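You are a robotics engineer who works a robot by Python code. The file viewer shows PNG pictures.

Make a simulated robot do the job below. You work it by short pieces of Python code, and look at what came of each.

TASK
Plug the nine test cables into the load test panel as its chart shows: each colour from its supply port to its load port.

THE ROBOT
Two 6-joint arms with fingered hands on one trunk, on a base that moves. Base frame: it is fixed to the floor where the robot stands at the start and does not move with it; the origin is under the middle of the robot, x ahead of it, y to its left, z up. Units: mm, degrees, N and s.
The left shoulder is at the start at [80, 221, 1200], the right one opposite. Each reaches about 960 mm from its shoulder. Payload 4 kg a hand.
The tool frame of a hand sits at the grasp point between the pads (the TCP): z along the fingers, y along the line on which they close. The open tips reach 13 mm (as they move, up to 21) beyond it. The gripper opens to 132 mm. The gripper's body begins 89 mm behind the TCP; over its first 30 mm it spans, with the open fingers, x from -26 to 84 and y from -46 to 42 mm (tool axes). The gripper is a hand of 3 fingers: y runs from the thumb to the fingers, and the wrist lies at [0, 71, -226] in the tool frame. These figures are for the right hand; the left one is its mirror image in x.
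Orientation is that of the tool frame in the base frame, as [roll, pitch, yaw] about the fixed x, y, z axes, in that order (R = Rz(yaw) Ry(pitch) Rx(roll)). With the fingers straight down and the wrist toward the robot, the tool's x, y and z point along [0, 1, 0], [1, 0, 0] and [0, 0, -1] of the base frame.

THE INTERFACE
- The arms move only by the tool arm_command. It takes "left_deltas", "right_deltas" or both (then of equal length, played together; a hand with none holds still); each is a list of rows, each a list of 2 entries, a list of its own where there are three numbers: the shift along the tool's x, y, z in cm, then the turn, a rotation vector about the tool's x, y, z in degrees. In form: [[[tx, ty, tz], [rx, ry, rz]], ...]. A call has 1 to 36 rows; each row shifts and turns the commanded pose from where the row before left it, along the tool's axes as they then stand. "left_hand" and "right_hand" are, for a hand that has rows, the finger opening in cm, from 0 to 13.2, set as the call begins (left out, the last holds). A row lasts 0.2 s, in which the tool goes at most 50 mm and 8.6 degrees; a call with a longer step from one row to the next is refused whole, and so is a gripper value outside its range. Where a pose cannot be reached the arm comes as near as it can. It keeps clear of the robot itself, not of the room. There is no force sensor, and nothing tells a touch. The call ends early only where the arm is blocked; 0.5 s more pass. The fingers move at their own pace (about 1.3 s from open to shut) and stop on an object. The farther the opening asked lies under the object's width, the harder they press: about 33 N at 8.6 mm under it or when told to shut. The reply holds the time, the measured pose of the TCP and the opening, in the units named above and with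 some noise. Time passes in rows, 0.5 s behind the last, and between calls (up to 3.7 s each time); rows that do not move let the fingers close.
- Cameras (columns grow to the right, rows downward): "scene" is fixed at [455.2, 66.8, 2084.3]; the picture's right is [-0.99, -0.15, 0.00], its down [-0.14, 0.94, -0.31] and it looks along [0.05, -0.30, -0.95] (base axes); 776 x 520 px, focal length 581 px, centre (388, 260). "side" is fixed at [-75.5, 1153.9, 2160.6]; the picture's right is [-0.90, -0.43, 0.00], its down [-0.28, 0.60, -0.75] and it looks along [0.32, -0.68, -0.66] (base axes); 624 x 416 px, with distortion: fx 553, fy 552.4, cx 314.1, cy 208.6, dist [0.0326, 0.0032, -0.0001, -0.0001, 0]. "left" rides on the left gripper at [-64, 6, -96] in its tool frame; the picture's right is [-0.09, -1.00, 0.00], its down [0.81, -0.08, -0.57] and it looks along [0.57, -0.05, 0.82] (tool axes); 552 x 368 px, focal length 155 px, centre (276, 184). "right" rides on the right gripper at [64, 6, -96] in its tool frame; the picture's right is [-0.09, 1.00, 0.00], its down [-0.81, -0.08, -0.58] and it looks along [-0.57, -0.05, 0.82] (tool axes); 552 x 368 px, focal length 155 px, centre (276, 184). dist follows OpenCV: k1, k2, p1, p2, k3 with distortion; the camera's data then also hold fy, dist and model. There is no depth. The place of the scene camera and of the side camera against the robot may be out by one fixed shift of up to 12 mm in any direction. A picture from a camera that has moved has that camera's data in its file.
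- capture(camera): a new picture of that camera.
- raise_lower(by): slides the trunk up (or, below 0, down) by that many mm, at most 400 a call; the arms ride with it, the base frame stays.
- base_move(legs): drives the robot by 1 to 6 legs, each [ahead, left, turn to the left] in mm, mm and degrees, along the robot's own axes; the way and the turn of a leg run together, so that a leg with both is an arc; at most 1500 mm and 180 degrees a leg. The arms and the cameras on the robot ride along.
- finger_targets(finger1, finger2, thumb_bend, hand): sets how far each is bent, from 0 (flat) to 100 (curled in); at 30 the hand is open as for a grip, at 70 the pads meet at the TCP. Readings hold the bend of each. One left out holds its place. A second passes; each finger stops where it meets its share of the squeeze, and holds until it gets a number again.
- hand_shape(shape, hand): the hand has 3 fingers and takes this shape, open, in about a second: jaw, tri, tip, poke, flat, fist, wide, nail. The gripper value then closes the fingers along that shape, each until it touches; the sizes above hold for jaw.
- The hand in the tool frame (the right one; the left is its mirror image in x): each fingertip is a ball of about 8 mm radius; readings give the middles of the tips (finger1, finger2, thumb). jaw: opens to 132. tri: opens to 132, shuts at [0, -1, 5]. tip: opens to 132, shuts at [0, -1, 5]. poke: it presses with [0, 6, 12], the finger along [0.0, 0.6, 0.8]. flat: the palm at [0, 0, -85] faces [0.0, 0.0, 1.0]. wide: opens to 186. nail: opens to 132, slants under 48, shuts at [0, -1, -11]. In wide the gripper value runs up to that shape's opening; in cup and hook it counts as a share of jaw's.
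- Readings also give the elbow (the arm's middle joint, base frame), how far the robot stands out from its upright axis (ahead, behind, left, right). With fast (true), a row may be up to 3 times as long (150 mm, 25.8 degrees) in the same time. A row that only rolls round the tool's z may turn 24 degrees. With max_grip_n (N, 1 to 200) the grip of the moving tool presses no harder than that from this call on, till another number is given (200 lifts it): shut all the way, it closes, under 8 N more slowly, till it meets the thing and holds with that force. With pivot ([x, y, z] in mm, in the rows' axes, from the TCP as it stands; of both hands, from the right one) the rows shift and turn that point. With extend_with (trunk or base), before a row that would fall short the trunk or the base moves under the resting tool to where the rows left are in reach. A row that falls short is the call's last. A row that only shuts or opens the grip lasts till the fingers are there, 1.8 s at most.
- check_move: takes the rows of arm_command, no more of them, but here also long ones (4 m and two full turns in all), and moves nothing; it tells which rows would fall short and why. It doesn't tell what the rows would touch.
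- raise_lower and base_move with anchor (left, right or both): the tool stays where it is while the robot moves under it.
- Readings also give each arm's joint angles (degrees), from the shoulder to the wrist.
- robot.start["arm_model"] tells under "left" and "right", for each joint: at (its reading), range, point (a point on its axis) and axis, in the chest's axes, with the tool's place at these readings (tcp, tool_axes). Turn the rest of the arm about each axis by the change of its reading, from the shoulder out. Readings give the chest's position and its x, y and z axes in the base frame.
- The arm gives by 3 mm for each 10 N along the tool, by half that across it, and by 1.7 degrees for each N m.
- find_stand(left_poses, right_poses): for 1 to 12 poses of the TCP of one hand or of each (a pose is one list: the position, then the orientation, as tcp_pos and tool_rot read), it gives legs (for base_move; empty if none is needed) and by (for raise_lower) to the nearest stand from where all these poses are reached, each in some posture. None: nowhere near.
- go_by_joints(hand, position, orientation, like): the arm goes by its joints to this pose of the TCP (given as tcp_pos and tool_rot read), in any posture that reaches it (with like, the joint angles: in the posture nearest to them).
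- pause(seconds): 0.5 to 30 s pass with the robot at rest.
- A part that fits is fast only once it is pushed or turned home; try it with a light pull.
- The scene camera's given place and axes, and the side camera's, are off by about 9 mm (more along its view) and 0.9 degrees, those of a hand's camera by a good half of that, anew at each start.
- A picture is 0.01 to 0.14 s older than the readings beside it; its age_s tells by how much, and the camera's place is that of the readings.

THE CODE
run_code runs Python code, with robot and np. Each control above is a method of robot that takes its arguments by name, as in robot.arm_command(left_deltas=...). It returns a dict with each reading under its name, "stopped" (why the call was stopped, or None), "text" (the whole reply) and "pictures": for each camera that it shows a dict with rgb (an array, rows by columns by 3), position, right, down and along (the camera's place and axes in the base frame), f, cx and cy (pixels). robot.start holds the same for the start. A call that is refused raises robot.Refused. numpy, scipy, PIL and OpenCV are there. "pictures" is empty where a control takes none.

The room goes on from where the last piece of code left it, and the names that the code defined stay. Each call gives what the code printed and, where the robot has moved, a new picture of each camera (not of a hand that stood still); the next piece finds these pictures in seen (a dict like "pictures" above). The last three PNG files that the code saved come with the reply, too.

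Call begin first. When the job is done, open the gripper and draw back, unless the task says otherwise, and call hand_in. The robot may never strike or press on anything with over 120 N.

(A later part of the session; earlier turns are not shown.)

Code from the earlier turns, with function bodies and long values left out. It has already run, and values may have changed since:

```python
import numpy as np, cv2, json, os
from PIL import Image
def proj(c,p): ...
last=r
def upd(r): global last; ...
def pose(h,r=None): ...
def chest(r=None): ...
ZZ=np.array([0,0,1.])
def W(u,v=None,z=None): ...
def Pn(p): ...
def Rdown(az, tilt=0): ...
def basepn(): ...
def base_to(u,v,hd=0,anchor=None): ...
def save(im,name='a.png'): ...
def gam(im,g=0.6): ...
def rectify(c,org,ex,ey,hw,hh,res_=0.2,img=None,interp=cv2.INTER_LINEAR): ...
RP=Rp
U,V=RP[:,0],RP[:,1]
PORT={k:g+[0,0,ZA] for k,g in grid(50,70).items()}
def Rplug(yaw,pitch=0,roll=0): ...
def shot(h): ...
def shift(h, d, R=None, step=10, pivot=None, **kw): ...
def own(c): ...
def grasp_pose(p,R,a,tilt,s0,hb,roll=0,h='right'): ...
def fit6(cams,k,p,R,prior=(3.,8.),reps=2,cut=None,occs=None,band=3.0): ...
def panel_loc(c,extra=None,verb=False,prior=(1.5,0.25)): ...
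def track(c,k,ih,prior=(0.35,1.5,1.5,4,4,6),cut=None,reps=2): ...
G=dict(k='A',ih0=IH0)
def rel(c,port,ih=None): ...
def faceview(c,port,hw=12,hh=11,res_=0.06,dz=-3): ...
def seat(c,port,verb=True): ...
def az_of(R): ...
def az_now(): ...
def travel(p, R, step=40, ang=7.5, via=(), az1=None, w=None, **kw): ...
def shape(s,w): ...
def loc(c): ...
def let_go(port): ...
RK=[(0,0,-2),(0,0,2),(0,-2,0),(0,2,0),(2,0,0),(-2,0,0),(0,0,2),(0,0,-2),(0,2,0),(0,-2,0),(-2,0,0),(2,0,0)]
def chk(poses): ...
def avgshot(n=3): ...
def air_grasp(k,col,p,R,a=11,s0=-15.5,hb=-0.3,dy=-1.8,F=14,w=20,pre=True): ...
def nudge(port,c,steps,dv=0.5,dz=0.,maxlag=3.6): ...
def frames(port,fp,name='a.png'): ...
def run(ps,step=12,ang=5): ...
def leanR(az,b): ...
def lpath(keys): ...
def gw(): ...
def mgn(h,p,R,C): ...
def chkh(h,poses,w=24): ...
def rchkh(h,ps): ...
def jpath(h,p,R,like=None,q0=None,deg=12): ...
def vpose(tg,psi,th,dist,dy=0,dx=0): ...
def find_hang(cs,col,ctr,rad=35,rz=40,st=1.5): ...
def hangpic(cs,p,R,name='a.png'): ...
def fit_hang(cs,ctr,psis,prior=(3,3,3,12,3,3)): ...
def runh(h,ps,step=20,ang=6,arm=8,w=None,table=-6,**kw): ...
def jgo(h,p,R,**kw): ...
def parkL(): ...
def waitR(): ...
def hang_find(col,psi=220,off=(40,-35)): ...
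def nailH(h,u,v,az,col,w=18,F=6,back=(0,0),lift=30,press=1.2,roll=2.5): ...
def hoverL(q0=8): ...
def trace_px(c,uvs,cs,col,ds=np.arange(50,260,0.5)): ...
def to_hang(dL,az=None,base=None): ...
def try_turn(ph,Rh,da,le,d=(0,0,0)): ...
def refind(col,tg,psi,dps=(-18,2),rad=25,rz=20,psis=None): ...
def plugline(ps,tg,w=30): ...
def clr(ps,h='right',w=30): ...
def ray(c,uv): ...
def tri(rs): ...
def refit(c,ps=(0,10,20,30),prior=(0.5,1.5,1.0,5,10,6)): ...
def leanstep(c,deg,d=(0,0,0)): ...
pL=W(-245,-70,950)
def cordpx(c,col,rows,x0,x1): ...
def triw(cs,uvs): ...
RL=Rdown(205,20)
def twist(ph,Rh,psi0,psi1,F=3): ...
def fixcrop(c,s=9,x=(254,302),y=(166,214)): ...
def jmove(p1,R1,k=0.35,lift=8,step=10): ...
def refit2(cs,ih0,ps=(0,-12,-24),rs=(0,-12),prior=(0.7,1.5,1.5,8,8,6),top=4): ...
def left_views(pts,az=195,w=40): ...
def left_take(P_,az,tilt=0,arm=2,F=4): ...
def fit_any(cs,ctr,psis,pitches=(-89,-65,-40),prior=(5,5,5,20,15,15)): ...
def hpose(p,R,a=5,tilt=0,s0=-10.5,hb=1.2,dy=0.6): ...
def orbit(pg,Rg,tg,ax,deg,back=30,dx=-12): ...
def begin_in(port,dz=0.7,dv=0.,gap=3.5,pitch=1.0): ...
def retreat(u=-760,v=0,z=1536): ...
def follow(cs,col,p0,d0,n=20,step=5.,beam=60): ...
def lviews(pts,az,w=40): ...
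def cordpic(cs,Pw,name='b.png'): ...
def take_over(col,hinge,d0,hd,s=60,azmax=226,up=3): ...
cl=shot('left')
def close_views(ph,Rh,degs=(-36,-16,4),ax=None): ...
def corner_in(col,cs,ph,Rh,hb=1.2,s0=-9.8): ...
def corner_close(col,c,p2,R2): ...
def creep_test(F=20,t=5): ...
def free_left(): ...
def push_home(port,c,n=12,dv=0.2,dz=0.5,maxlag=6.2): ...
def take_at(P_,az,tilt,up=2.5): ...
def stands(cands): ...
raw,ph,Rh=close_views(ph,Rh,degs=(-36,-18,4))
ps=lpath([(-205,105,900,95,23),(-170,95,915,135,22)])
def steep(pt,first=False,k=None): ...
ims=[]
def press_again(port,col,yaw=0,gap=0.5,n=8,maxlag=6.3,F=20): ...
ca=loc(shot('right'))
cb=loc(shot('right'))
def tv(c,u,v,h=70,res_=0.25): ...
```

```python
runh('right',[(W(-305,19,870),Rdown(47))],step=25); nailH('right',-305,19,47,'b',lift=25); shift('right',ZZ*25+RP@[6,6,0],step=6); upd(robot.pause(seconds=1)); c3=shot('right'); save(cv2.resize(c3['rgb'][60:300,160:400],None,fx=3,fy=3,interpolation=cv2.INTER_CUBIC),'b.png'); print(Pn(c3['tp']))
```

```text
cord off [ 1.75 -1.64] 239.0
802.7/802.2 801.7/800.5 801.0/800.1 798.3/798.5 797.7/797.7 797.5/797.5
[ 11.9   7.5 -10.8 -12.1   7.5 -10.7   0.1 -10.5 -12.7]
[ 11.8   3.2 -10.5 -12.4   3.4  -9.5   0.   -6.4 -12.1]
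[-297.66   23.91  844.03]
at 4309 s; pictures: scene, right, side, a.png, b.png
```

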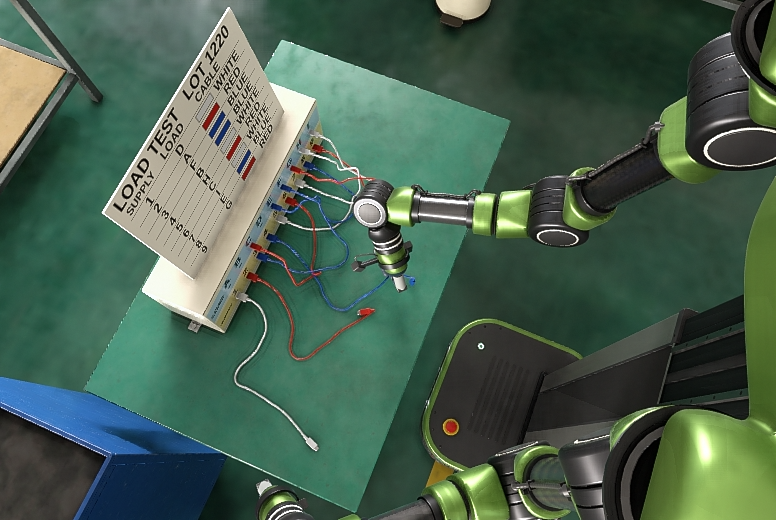

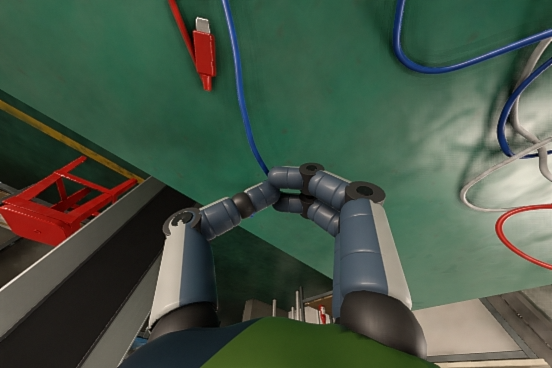

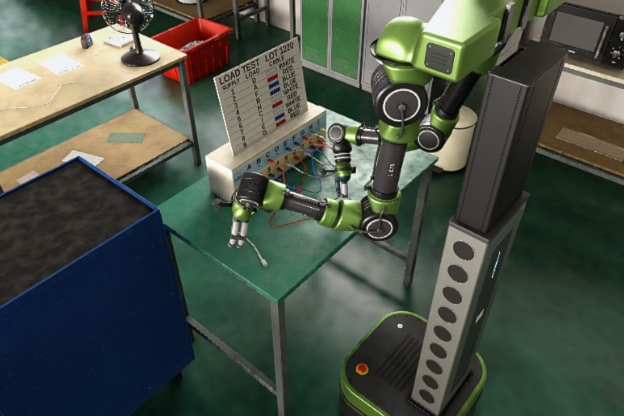

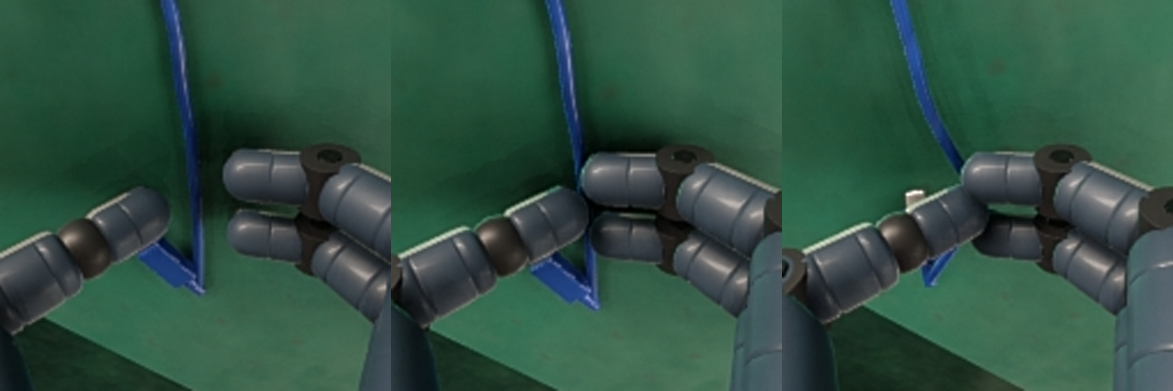

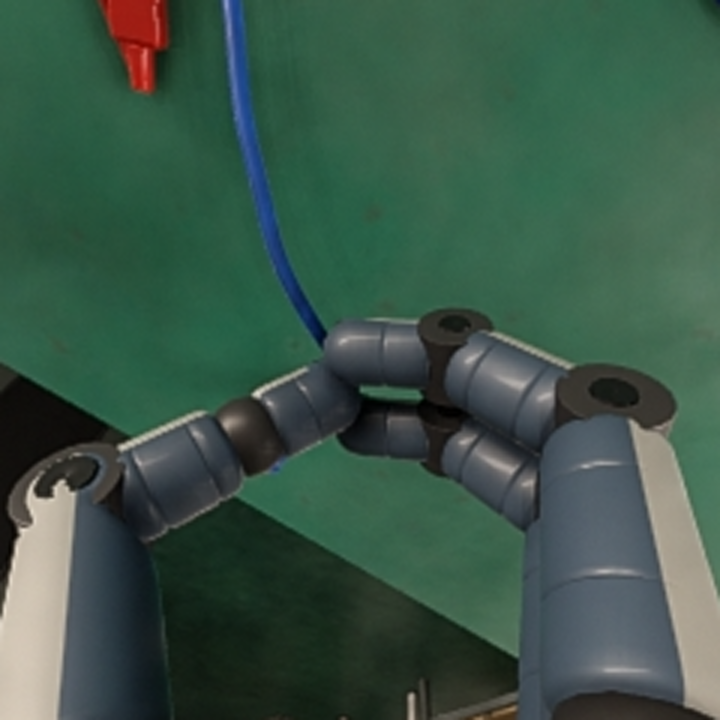

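```python
pL=W(-300,120,900); RL=Rdown(225,25); print(mgn('left',pL,RL,chest())); ps,qt=jpath('left',W(-290,150,960),RL); print(chkh('left',ps+[(pL,RL)])); runh('left',ps,step=35,ang=7.5,w=60); runh('left',[(pL,RL)],step=25); cl=shot('left'); print(proj(cl,W(-335,-5,810)),last['right_fingertips']); save(cv2.resize(cl['rgb'][120:280,200:360],None,fx=5,fy=5,interpolation=cv2.INTER_CUBIC))
```

```text
(26, array([-12.66,   1.62,   0.  ,  84.94,  42.5 , -65.55, 146.38]))
{'joint': 22, 'table': 81, 'panel': 197, 'arm': 5}
Traceback (most recent call last):
  File "code553", line 1, in <module>
    pL=W(-300,120,900); RL=Rdown(225,25); print(mgn('left',pL,RL,chest())); ps,qt=jpath('left',W(-290,150,960),RL); print(chkh('left',ps+[(pL,RL)])); runh('left',ps,step=35,ang=7.5,w=60); runh('left',[(pL,RL)],step=25); cl=shot('left'); print(proj(cl,W(-335,-5,810)),last['right_fingertips']); save(cv2.resize(cl['rgb'][120:280,200:360],None,fx=5,fy=5,interpolation=cv2.INTER_CUBIC))
                                                                                                                                                                                            ~~~~^^^^^^^^^^^^^^^^^^^^^^^^^^
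  File "code372", line 2, in runh
    o=chkh(h,ps); assert o['joint']>=1 and o['panel']>=2 and o['arm']>=arm and o['table']>=table,o
                         ^^^^^^^^^^^^^^^^^^^^^^^^^^^^^^^^^^^^^^^^^^^^^^^^^^^^^^^^^^^^^^^^^^^^^^^
AssertionError: {'joint': 23, 'table': 81, 'panel': 202, 'arm': 6}
at 4313 s; pictures: scene, left, side
```

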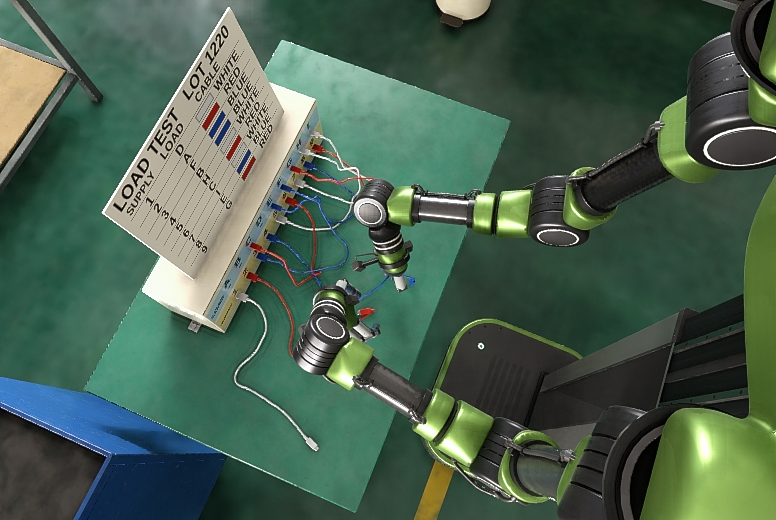

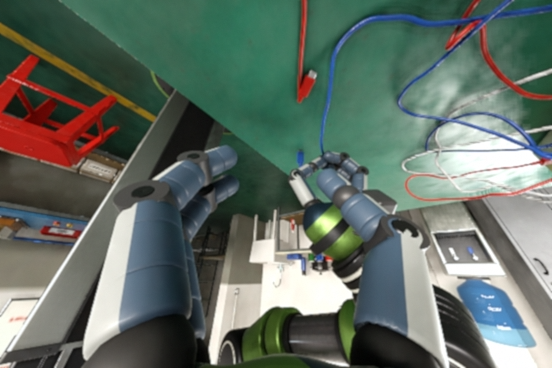

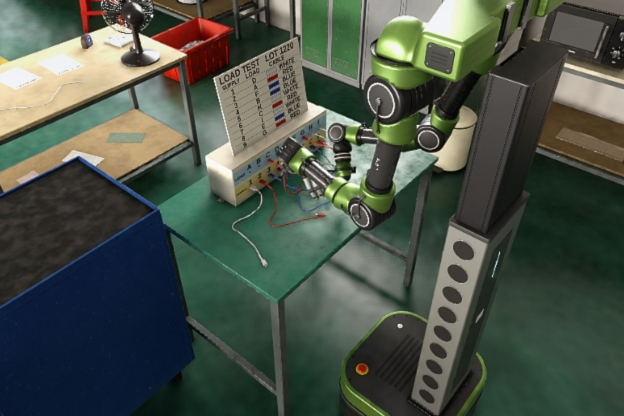

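```python
cl=shot('left'); shift('right',ZZ*16,step=5); upd(robot.pause(seconds=1.5)); cl2=shot('left'); c3=shot('right'); save(np.hstack([cv2.resize(q['rgb'][125:195,275:355],None,fx=8,fy=8,interpolation=cv2.INTER_CUBIC) for q in (cl,cl2)]))
```

```text
at 4316 s; pictures: scene, right, side, a.png
```

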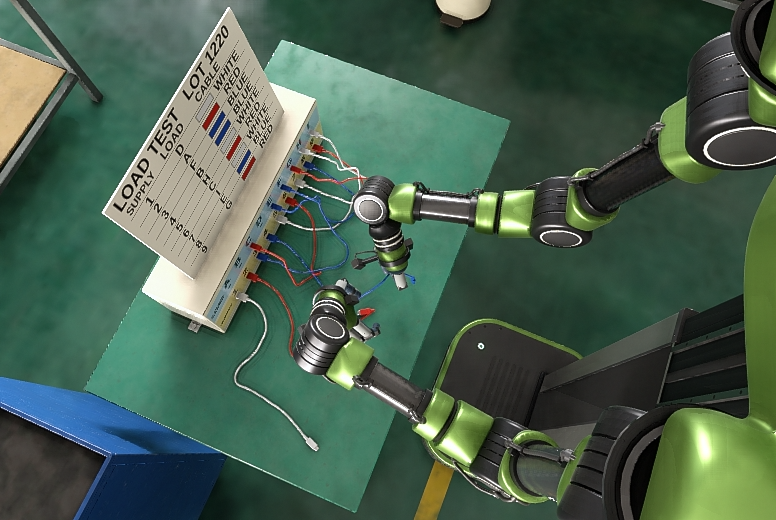

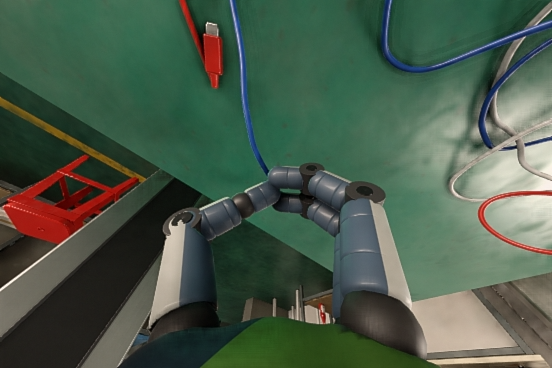

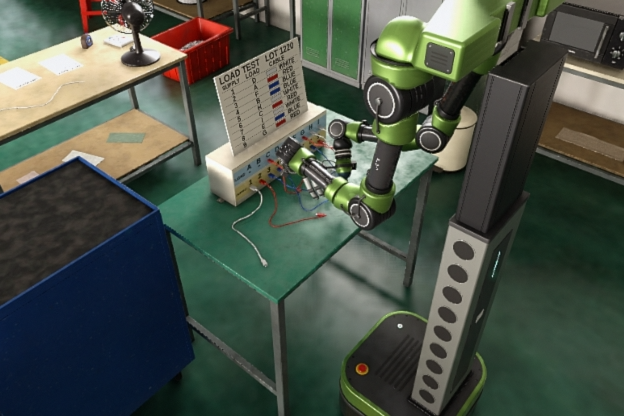

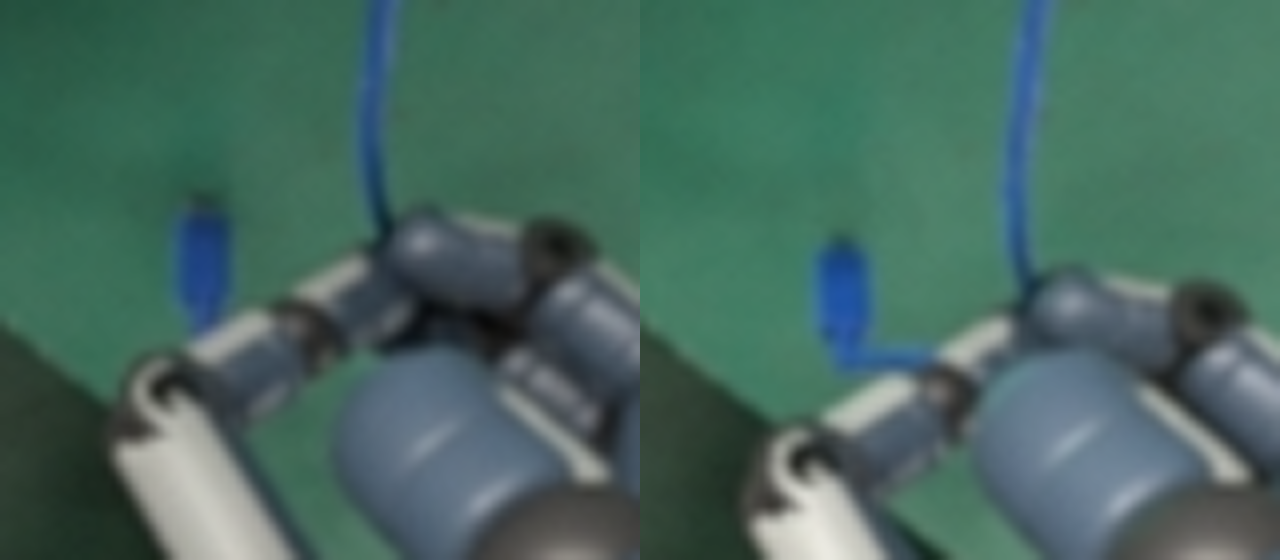

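```python
jmove(W(-305,14,875),Rdown(45,32),k=0.2,lift=2,step=5); c3=shot('right'); st=c3['tp']+c3['tR']@[10,-2,-10]
e1=np.array([np.cos(np.radians(52)),np.sin(np.radians(52)),0]); e2=np.array([-e1[1],e1[0],0]); m=Pn(st)+e1*60
cs=lviews([m+e2*24+e1*8+[0,0,40],m-e2*24+e1*8+[0,0,40],m+[0,0,25]],218)+[c3]; Pw,sc=follow(cs,'b',st,c3['tR'][:,0]*0.7+RP@e1*0.3,n=16); print(sc,Pn(st),Pn(Pw)[::2].round(1)); cordpic(cs,Pw)
```

```text
[  0.  -7.   0.  88.  48. -94.  30.] {'joint': 9, 'table': 47, 'panel': 214, 'arm': 35} every row is in reach

-0.45746704110987485 [-303.25   17.06  889.76] [[-300.7   21.3  888. ]
 [-298.2   28.9  885.3]
 [-294.8   37.5  881.8]
 [-290.3   45.3  877.6]
 [-284.5   52.2  873.3]
 [-278.7   59.1  869. ]
 [-272.4   65.8  865.1]
 [-265.7   72.4  861.9]
 [-260.    78.2  859.5]]
at 4323 s; pictures: scene, right, left, side, b.png
```

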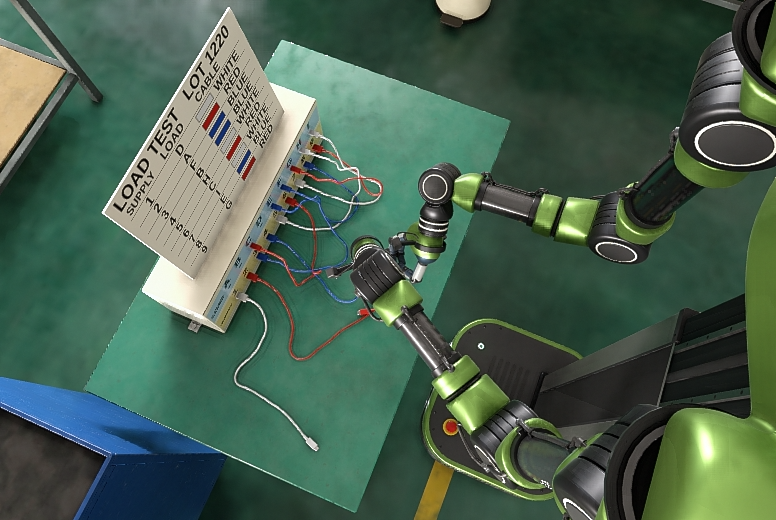

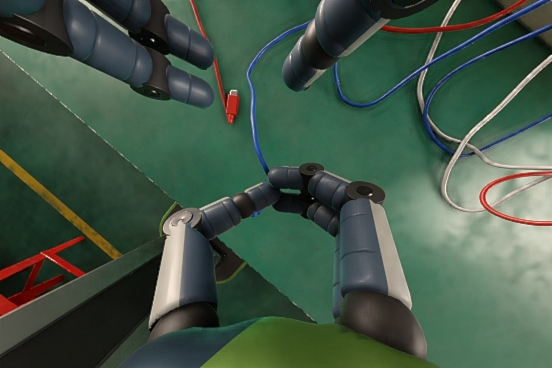

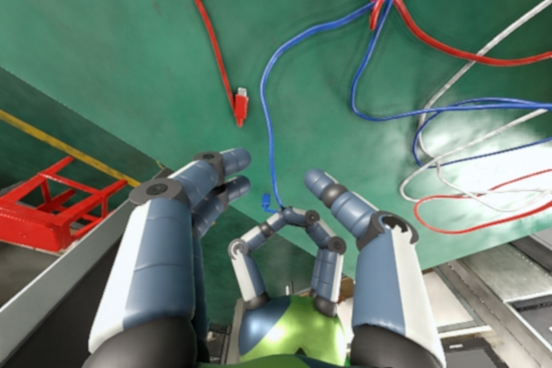

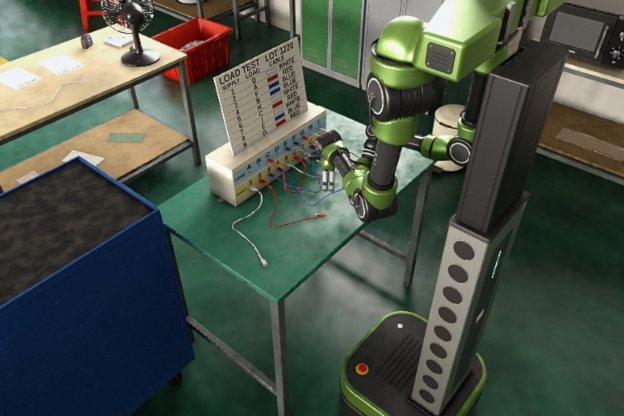

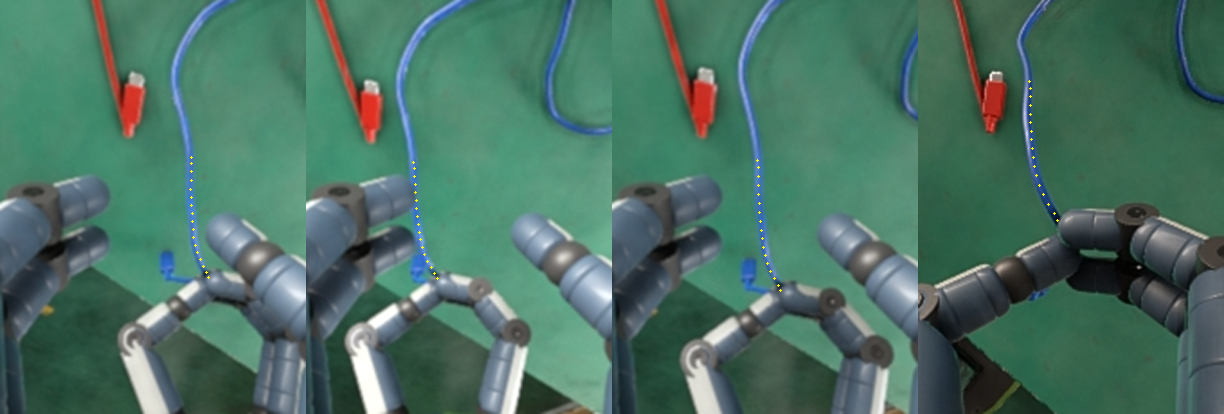

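```python
for i in (5,6,7,8):
    RL=Rdown(228,18); t=Pw[i]-RL[:,2]*2.5; o=chkh('left',[(t-RL[:,2]*22,RL),(t,RL)]); print(i,Pn(Pw[i]),o)
    if o['arm']>=3 and o['joint']>2: break
take_at(Pn(Pw[i]),228,18)
```

```text
5 [-292.69   41.53  879.77] {'joint': 12, 'table': 65, 'panel': 198, 'arm': -3}
6 [-290.26   45.3   877.61] {'joint': 13, 'table': 63, 'panel': 197, 'arm': 2}
7 [-287.46   48.81  875.43] {'joint': 13, 'table': 60, 'panel': 197, 'arm': 7}
at 4330 s; pictures: scene, right, left, side, a.png
```

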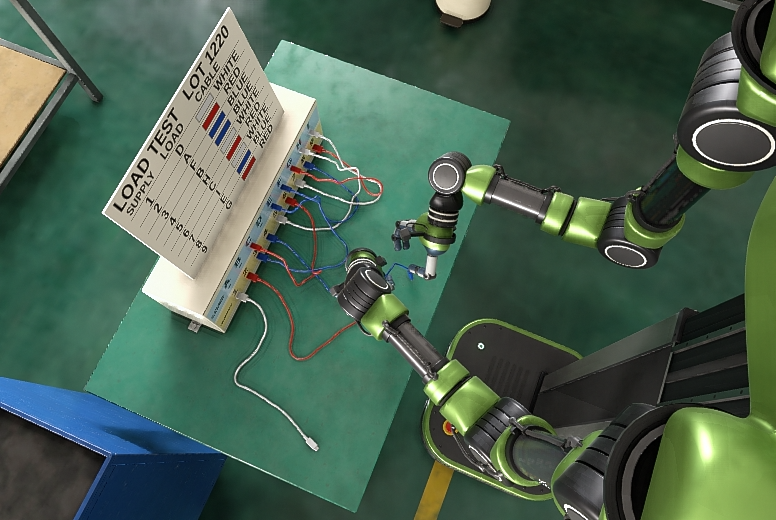

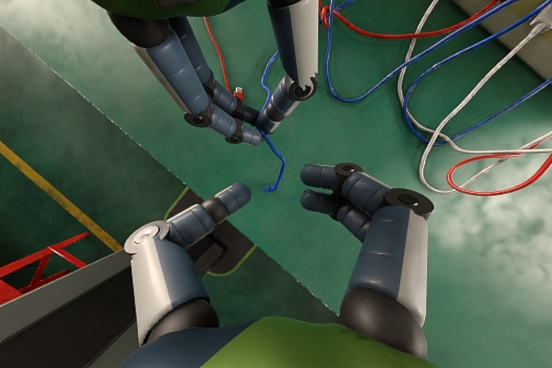

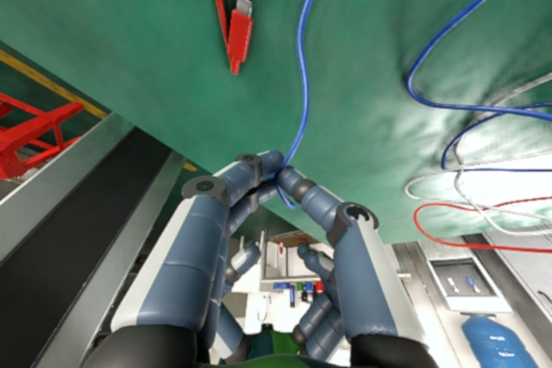

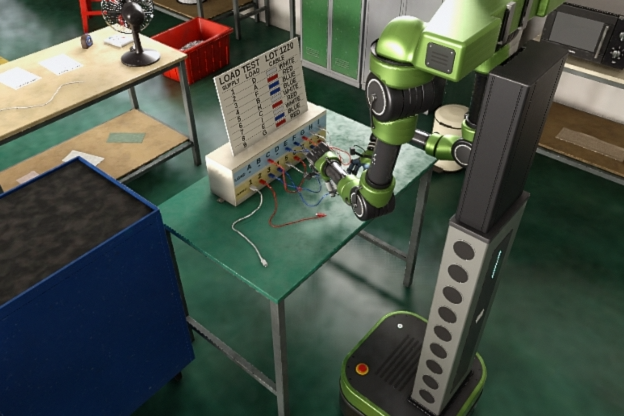

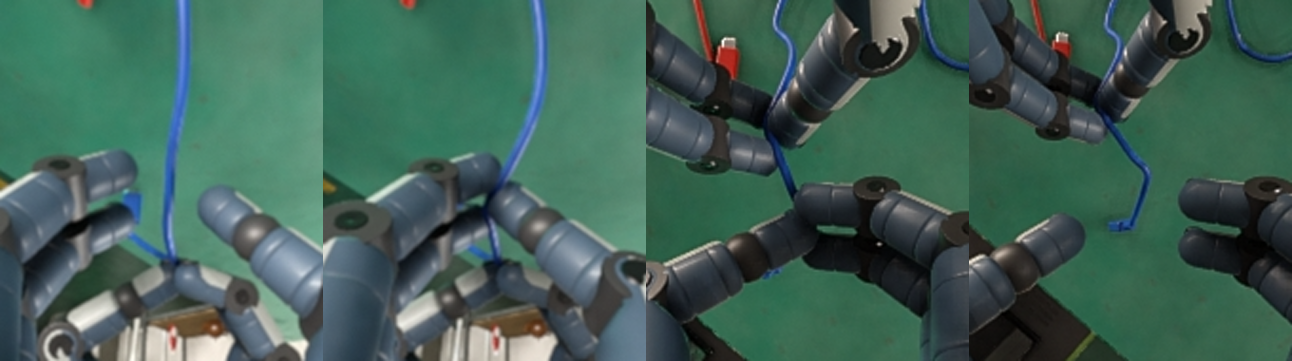

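```python
pr,Rr=pose('right'); runh('right',[(pr+RP@[-15,-75,35],Rr)],step=30); print(chkh('right',[pose('right')],w=132)); shape('jaw',30)
runh('left',[(W(-252,75,965),Rdown(215,10))],step=8,ang=4); upd(robot.pause(seconds=3)); c2=shot('right')
tg=W(-300,40,885); cs=[c2]; ex=[vpose(tg,psi,th,75,0,-15) for psi,th in ((228,70),(205,72))]; print([mgn('right',*e_,chest()) for e_ in ex],chkh('right',ex),rchkh('right',ex)[:100])
for e_ in ex: runh('right',[e_],step=20); cs.append(avgshot(2))
save(np.hstack([cv2.resize(q['rgb'][10:250,170:380],None,fx=2,fy=2,interpolation=cv2.INTER_CUBIC) for q in cs]))
ct,s_=find_hang(cs,'b',tg,rad=40,rz=36); print(Pn(ct),s_); ph,Rh=fit_hang(cs,ct+ZZ*2,(160,205,250,295),prior=(5,5,5,20,15,15)); hangpic(cs,ph,Rh,'b.png')
```

```text
{'joint': 2, 'table': 120, 'panel': 262, 'arm': 96}
[(13, array([  22.1 ,  -15.17,    0.  ,   85.06,   58.1 , -102.15,  -21.48])), (37, array([  9.64, -29.22,   0.  ,  92.26,  73.75, -69.88, -15.75]))] {'joint': 3, 'table': 90, 'panel': 298, 'arm': 102} right hand would fall short: row 3 (row 3: the arm would meet the robot's body; short by 14.0 mm and
SHORT by 15 ["right hand out of reach, approached as far as the arm can: row 3 (row 3: the arm would meet the robot's body; short by 7.0 mm and 5.0 degrees)"]
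[-289.   33.  888.] 0.8198110281583044
0.662 [-288.9   34.1  875. ] axis [-0.01  0.01 -1.  ] normal 232
0.667 [-288.8   34.1  874.9] axis [-0.01  0.01 -1.  ] normal 231
0.893 [-288.3   35.   875.6] axis [ 0.02  0.05 -1.  ] normal 282
at 4344 s; pictures: scene, right, left, side, a.png, b.png
```

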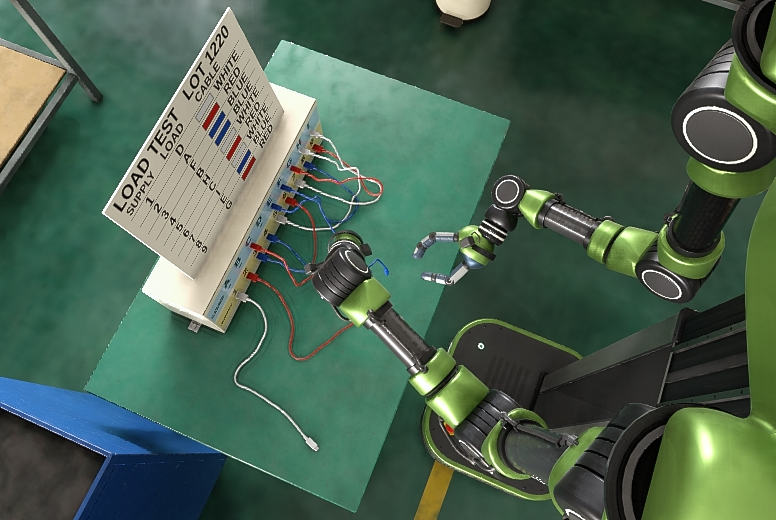

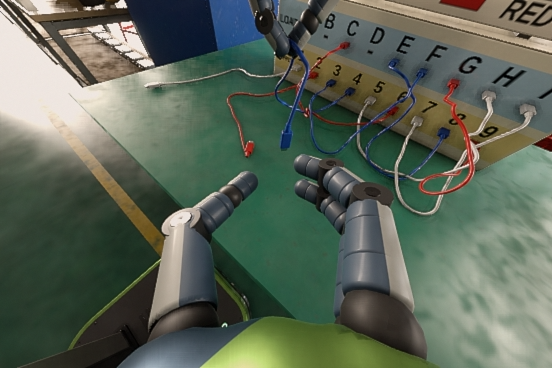

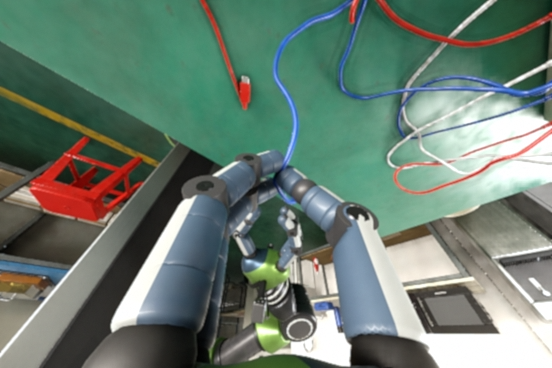

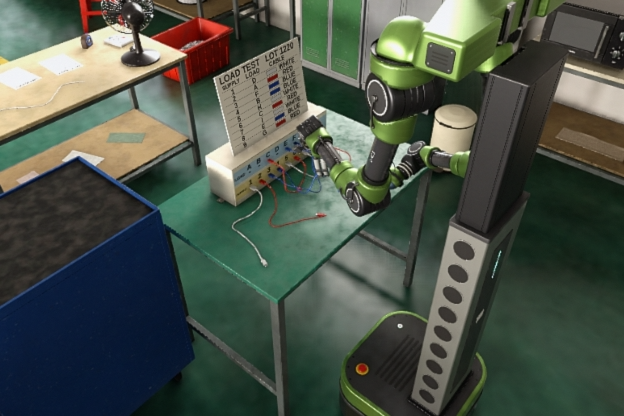

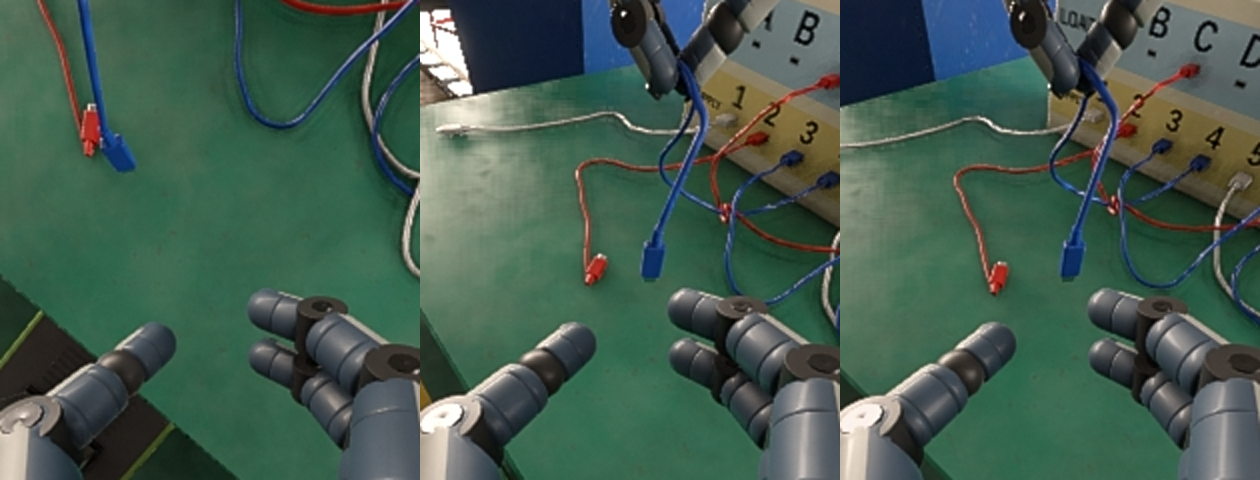

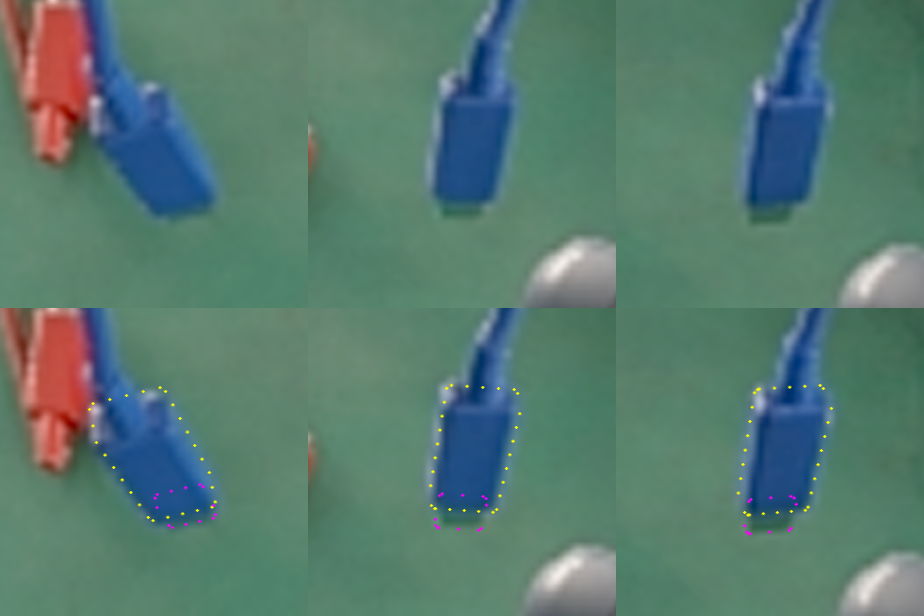

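```python
pg,Rg=hpose(ph,Rh,a=3,s0=-9.8); pl,Rl=pose('left'); tg=ph-Rh@[12,0,0]; stands([(-740,20,1536),(-740,-30,1536),(-760,-30,1536),(-740,-30,1500)])
base_to(-750,-20,anchor='both'); runh('right',[orbit(pg,Rg,tg,ZZ,-28,back=45)],step=15); raw,ph,Rh=close_views(ph,Rh,degs=(-32,-14,6)); c,p2,R2=corner_in('b',raw,ph,Rh,hb=1.5,s0=-10.2)
```

```text
-740 20 1536 [(26, [-2, 6, 0, 38, 89, -89, -48]), (23, [3, 5, 0, 35, 86, -92, -52]), (33, [-12, 4, 0, 96, 34, -76, 139])]
-740 -30 1536 [(33, [-12, 7, 0, 36, 97, -82, -49]), (30, [-8, 6, 0, 34, 94, -85, -52]), (35, [-5, 3, 0, 97, 36, -80, 134])]
-760 -30 1536 [(27, [-11, 12, 0, 29, 97, -83, -51]), (24, [-7, 11, 0, 26, 94, -85, -54]), (35, [-5, 6, 0, 93, 36, -80, 133])]
-740 -30 1500 [(34, [-12, -1, 0, 54, 95, -81, -38]), (31, [-8, -2, 0, 54, 93, -84, -40]), (30, [-5, 4, 0, 102, 36, -85, 137])]
{'joint': -999, 'table': 23, 'panel': 263, 'arm': 59} every row is in reach
 (31, array([-10.67,   9.5 ,   0.  ,  32.58,  95.57, -83.01, -49.87]))
Traceback (most recent call last):
  File "code558", line 2, in <module>
    base_to(-750,-20,anchor='both'); runh('right',[orbit(pg,Rg,tg,ZZ,-28,back=45)],step=15); raw,ph,Rh=close_views(ph,Rh,degs=(-32,-14,6)); c,p2,R2=corner_in('b',raw,ph,Rh,hb=1.5,s0=-10.2)
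                                                                                                       ~~~~~~~~~~~^^^^^^^^^^^^^^^^^^^^^^^^
  File "code525", line 2, in close_views
    tg=ph-Rh@[12,0,0]; pg,Rg=hpose(ph,Rh,a=3,s0=-9.8); ex=[orbit(pg,Rg,tg,ZZ if ax is None else ax,d) for d in degs]; o=chkh('right',ex+[(pg,Rg)]); t_=rchkh('right',ex+[(pg,Rg)]); print(o,t_[:22],mgn('right',pg,Rg,chest())); assert o['joint']>2 and o['arm']>=8 and 'every row' in t_
                                                                                                                                                                                                                                        ^^^^^^^^^^^^^^^^^^^^^^^^^^^^^^^^^^^^^^^^^^^^^^^^^^
AssertionError
at 4349 s; pictures: scene, right, side
```

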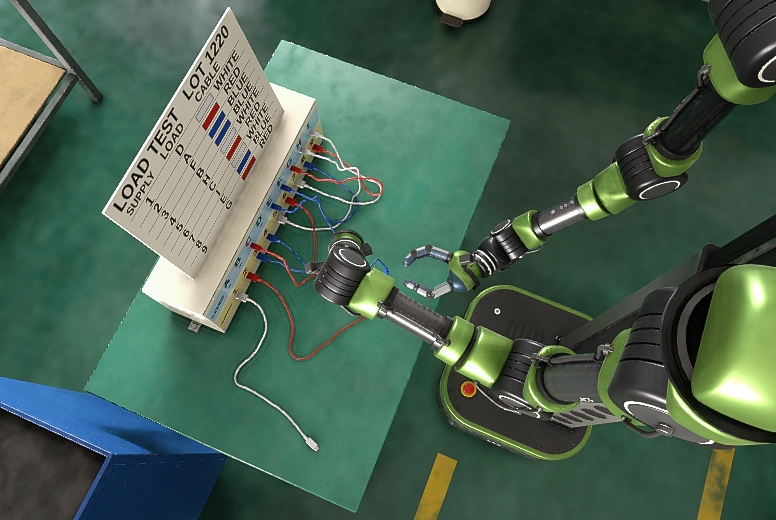

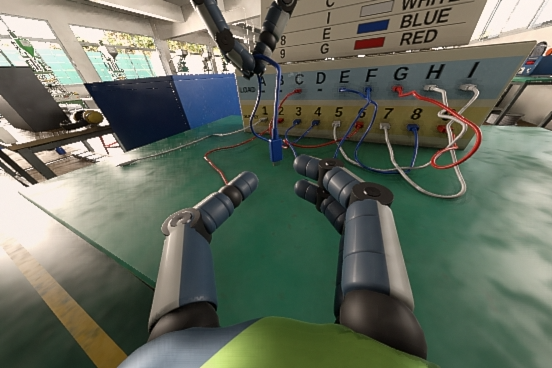

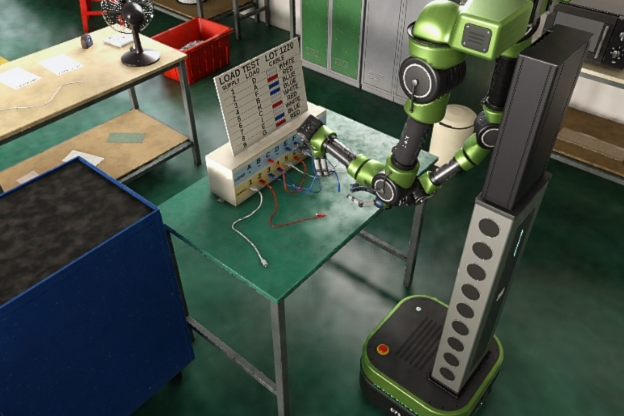

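```python
upd(robot.raise_lower(by=-36,anchor='both')); raw,ph,Rh=close_views(ph,Rh,degs=(-32,-14,6)); c,p2,R2=corner_in('b',raw,ph,Rh,hb=1.5,s0=-10.2)
```

```text
{'joint': 18, 'table': 23, 'panel': 263, 'arm': 60} every row is in reach
 (33, array([-10.66,   1.84,   0.  ,  51.46,  94.1 , -82.07, -38.6 ]))
[-289.87   33.26  874.92] [ 0.03  0.02 -1.  ] 231 [ 0.09 -0.42  1.6   0.57  2.03  1.01] 0.91
refit [ 0.01  0.14 -0.14  0.75 -0.27 -0.56] 0.91
err [ 1.67  0.17  0.04  0.11  0.21 -0.01] moved [-0.4   0.85 -0.9  -0.89 -1.39  0.16] 0.78 balls [-28.83  17.23   1.32  -4.25  18.05   0.76 -15.76 -17.01   1.07]
 trim [-0.23 -0.25  0.17]
balls [-28.83  17.23   1.32  -4.25  18.05   0.76 -15.76 -17.01   1.07]
at 4359 s; pictures: scene, right, side, b.png, a.png
```

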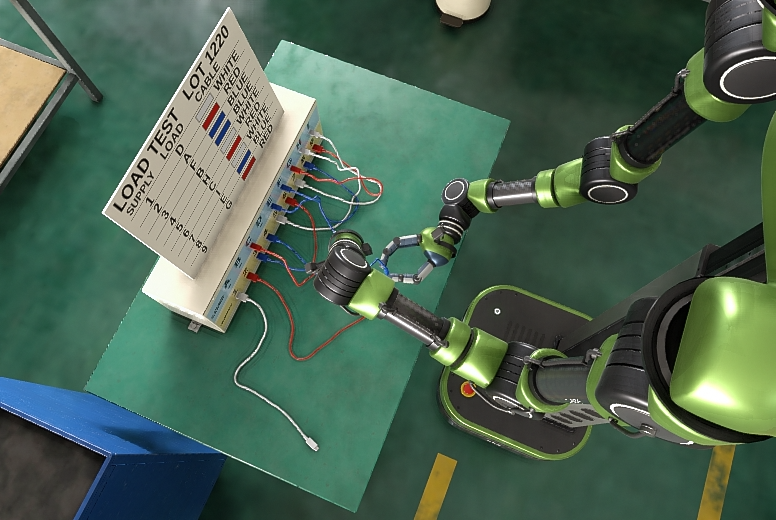

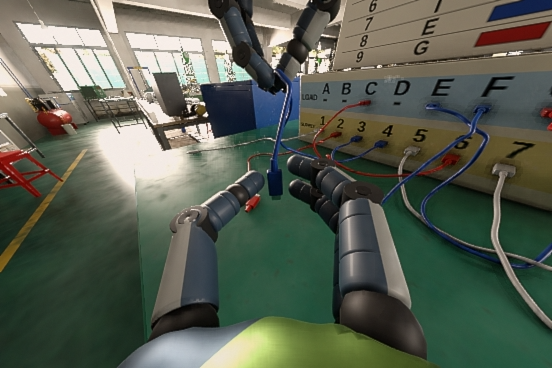

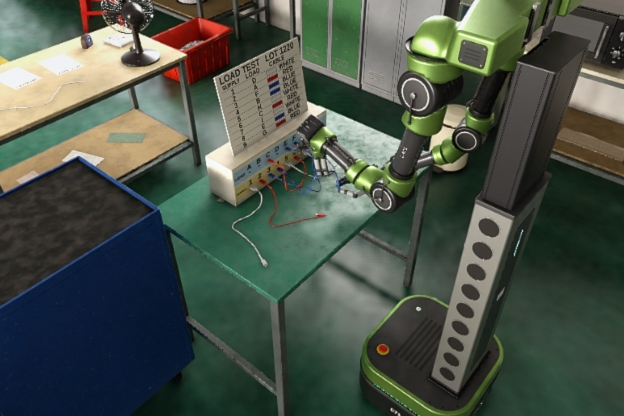

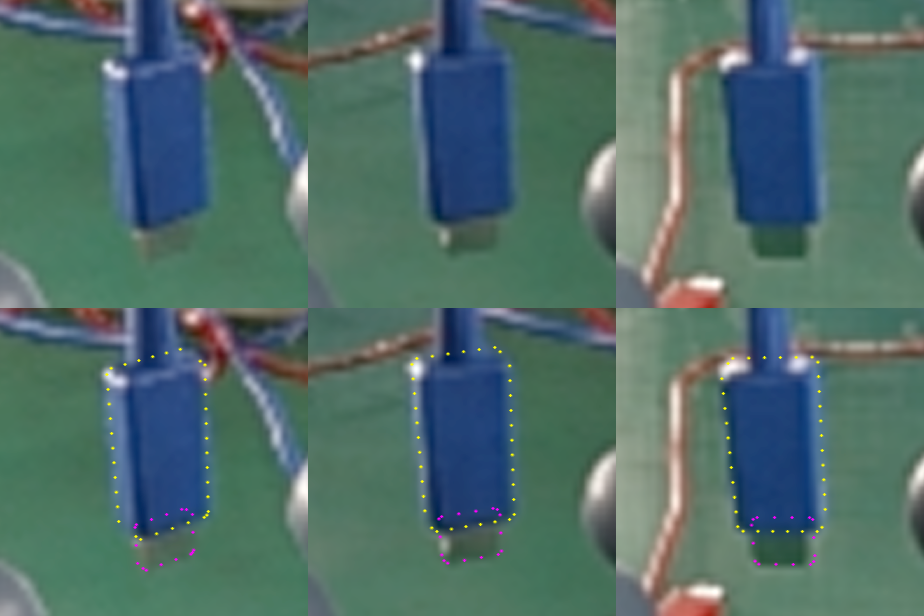

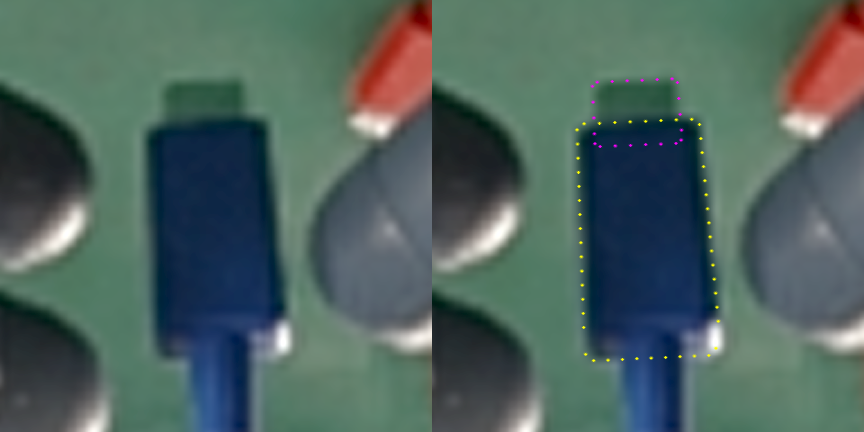

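```python
shift('right',R2@[0.2,-0.8,0]); c=avgshot(3); p2,R2,x,e=fit6([c],'C',p2,R2,prior=(0.5,1.5,0.5,2,2,2),occs=[own(c)],reps=1); corner_close('b',c,p2,R2); Image.open('a.png').save('b.png'); print(creep_test(t=4))
```

```text
w 7.7 6.5 fit [ 1.13  0.67  1.14 -1.55 -0.91 -2.95] 0.76 balls [-30.29   8.51   1.61  -6.14  11.52  -0.17 -15.81 -12.53   0.49] tips [ 12.5  11.5   4.9 -11.9  12.    5.4   0.2 -10.9   4.2]
6.3 6.3 [0. 0. 0. 0. 0. 0.] 0.75 [-30.14   7.65   0.96  -6.14  11.52  -0.17 -15.81 -12.53   0.49]
6.3 6.4 [ 0.12  0.15 -0.08 -2.52 -1.32 -0.39] 0.81
True
at 4370 s; pictures: scene, right, side, b.png, a.png
```

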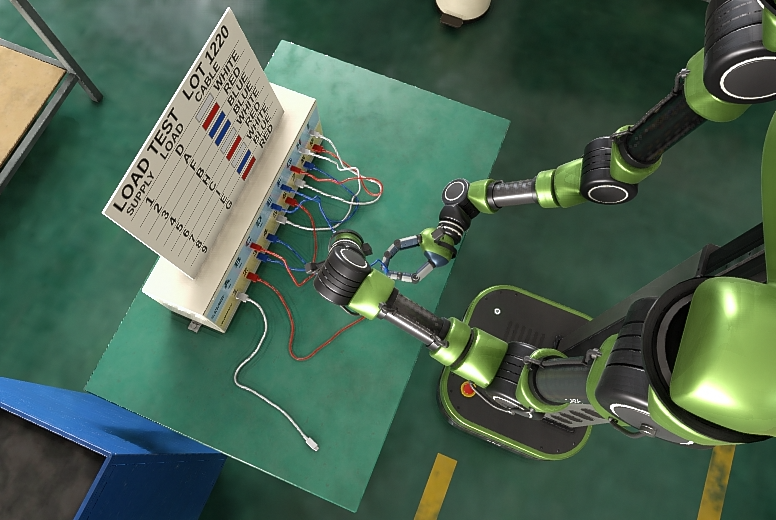

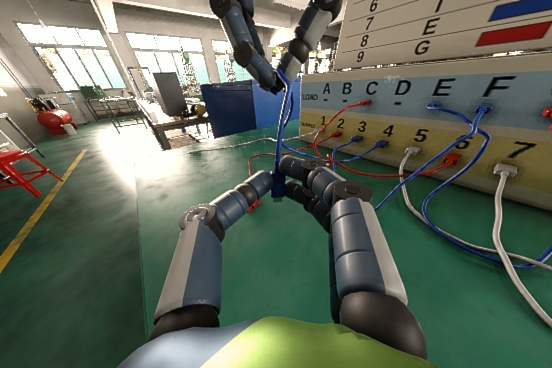

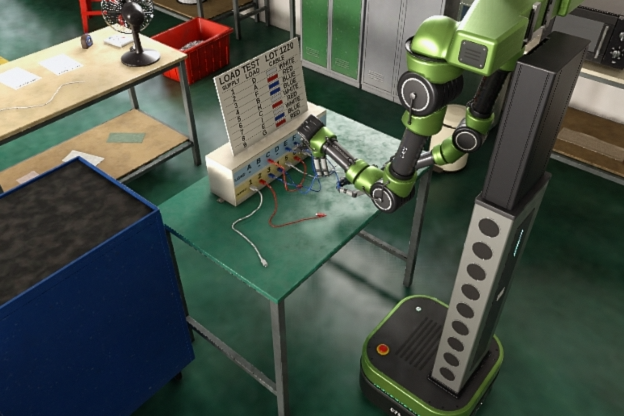

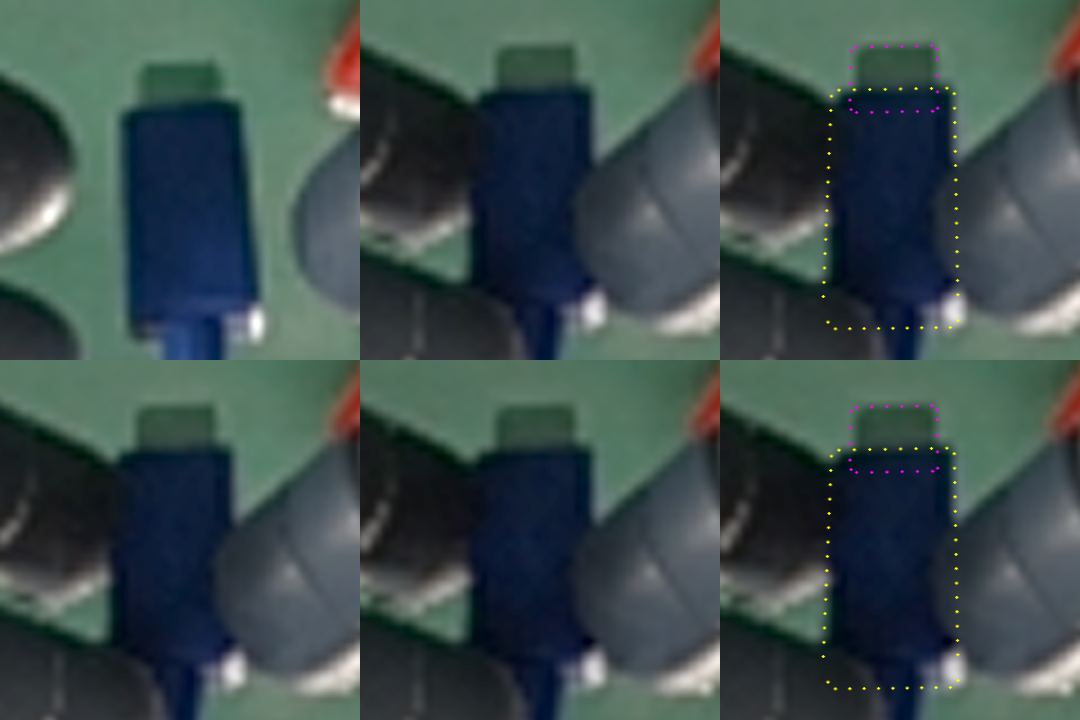

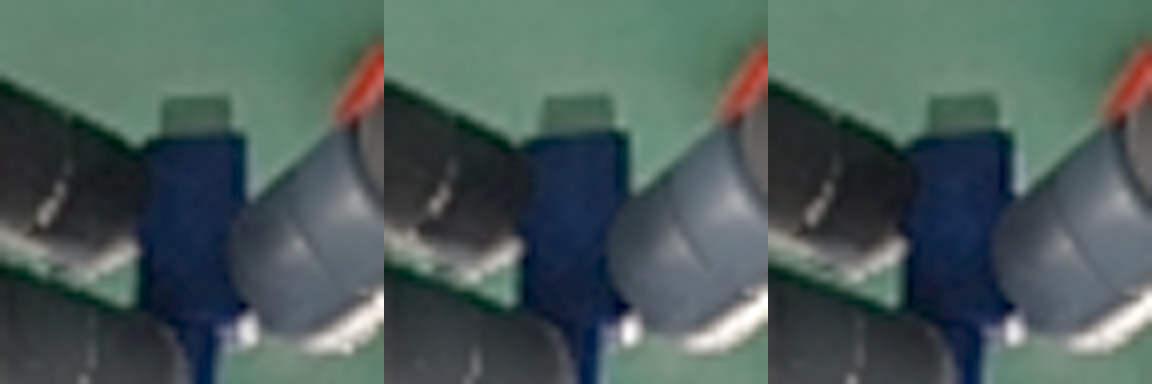

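```python
free_left(); parkL(); cs_=[shot('right')]; upd(robot.raise_lower(by=36,anchor='right')); jmove(W(-268,70,905),leanR(62,26),k=0.2); cs_.append(shot('right'))
base_to(-735,120,anchor='right'); run(lpath([(-245,130,912,75,24)]),step=10); upd(robot.raise_lower(by=float(1586-last['chest position'][2]),anchor='right')); base_to(-603,184,anchor='right'); print(basepn(),az_now())
ps=lpath([(-225,150,918,100,23),(-195,165,925,135,22),(-140,160,925,178,10)]); print(chk(ps)); run(ps,step=8,ang=5); cs_.append(shot('right')); print(gw())
for q in cs_: ih,x,e=track(q,'C',G['ih'],prior=(0.5,1.5,0.8,4,4,6)); print(x,round(e,2))
save(np.hstack([fixcrop(q,8) for q in cs_]))
```

```text
{'joint': 21, 'table': 182, 'panel': 209, 'arm': 127} [-310.  427.  998.] lowest 998.0
[-38.  12.   0.  77.  20. -87.  61.] {'joint': 19, 'table': 34, 'panel': 219, 'arm': 231} every row is in reach

(array([-596.54,  187.72]), np.float64(-0.19073634504051107)) 76.2092636549595
{'joint': 4, 'table': 91, 'panel': 117, 'arm': 216}
5.5
[ 0.19  0.1  -0.17 -1.58 -1.02 -0.53] 0.81
[ 0.11 -0.04 -0.04 -3.78 -2.34  0.51] 0.83
[ 0.47  0.01  0.27 -2.02  1.27  0.85] 0.79
at 4401 s; pictures: scene, right, left, side, b.png, a.png
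```

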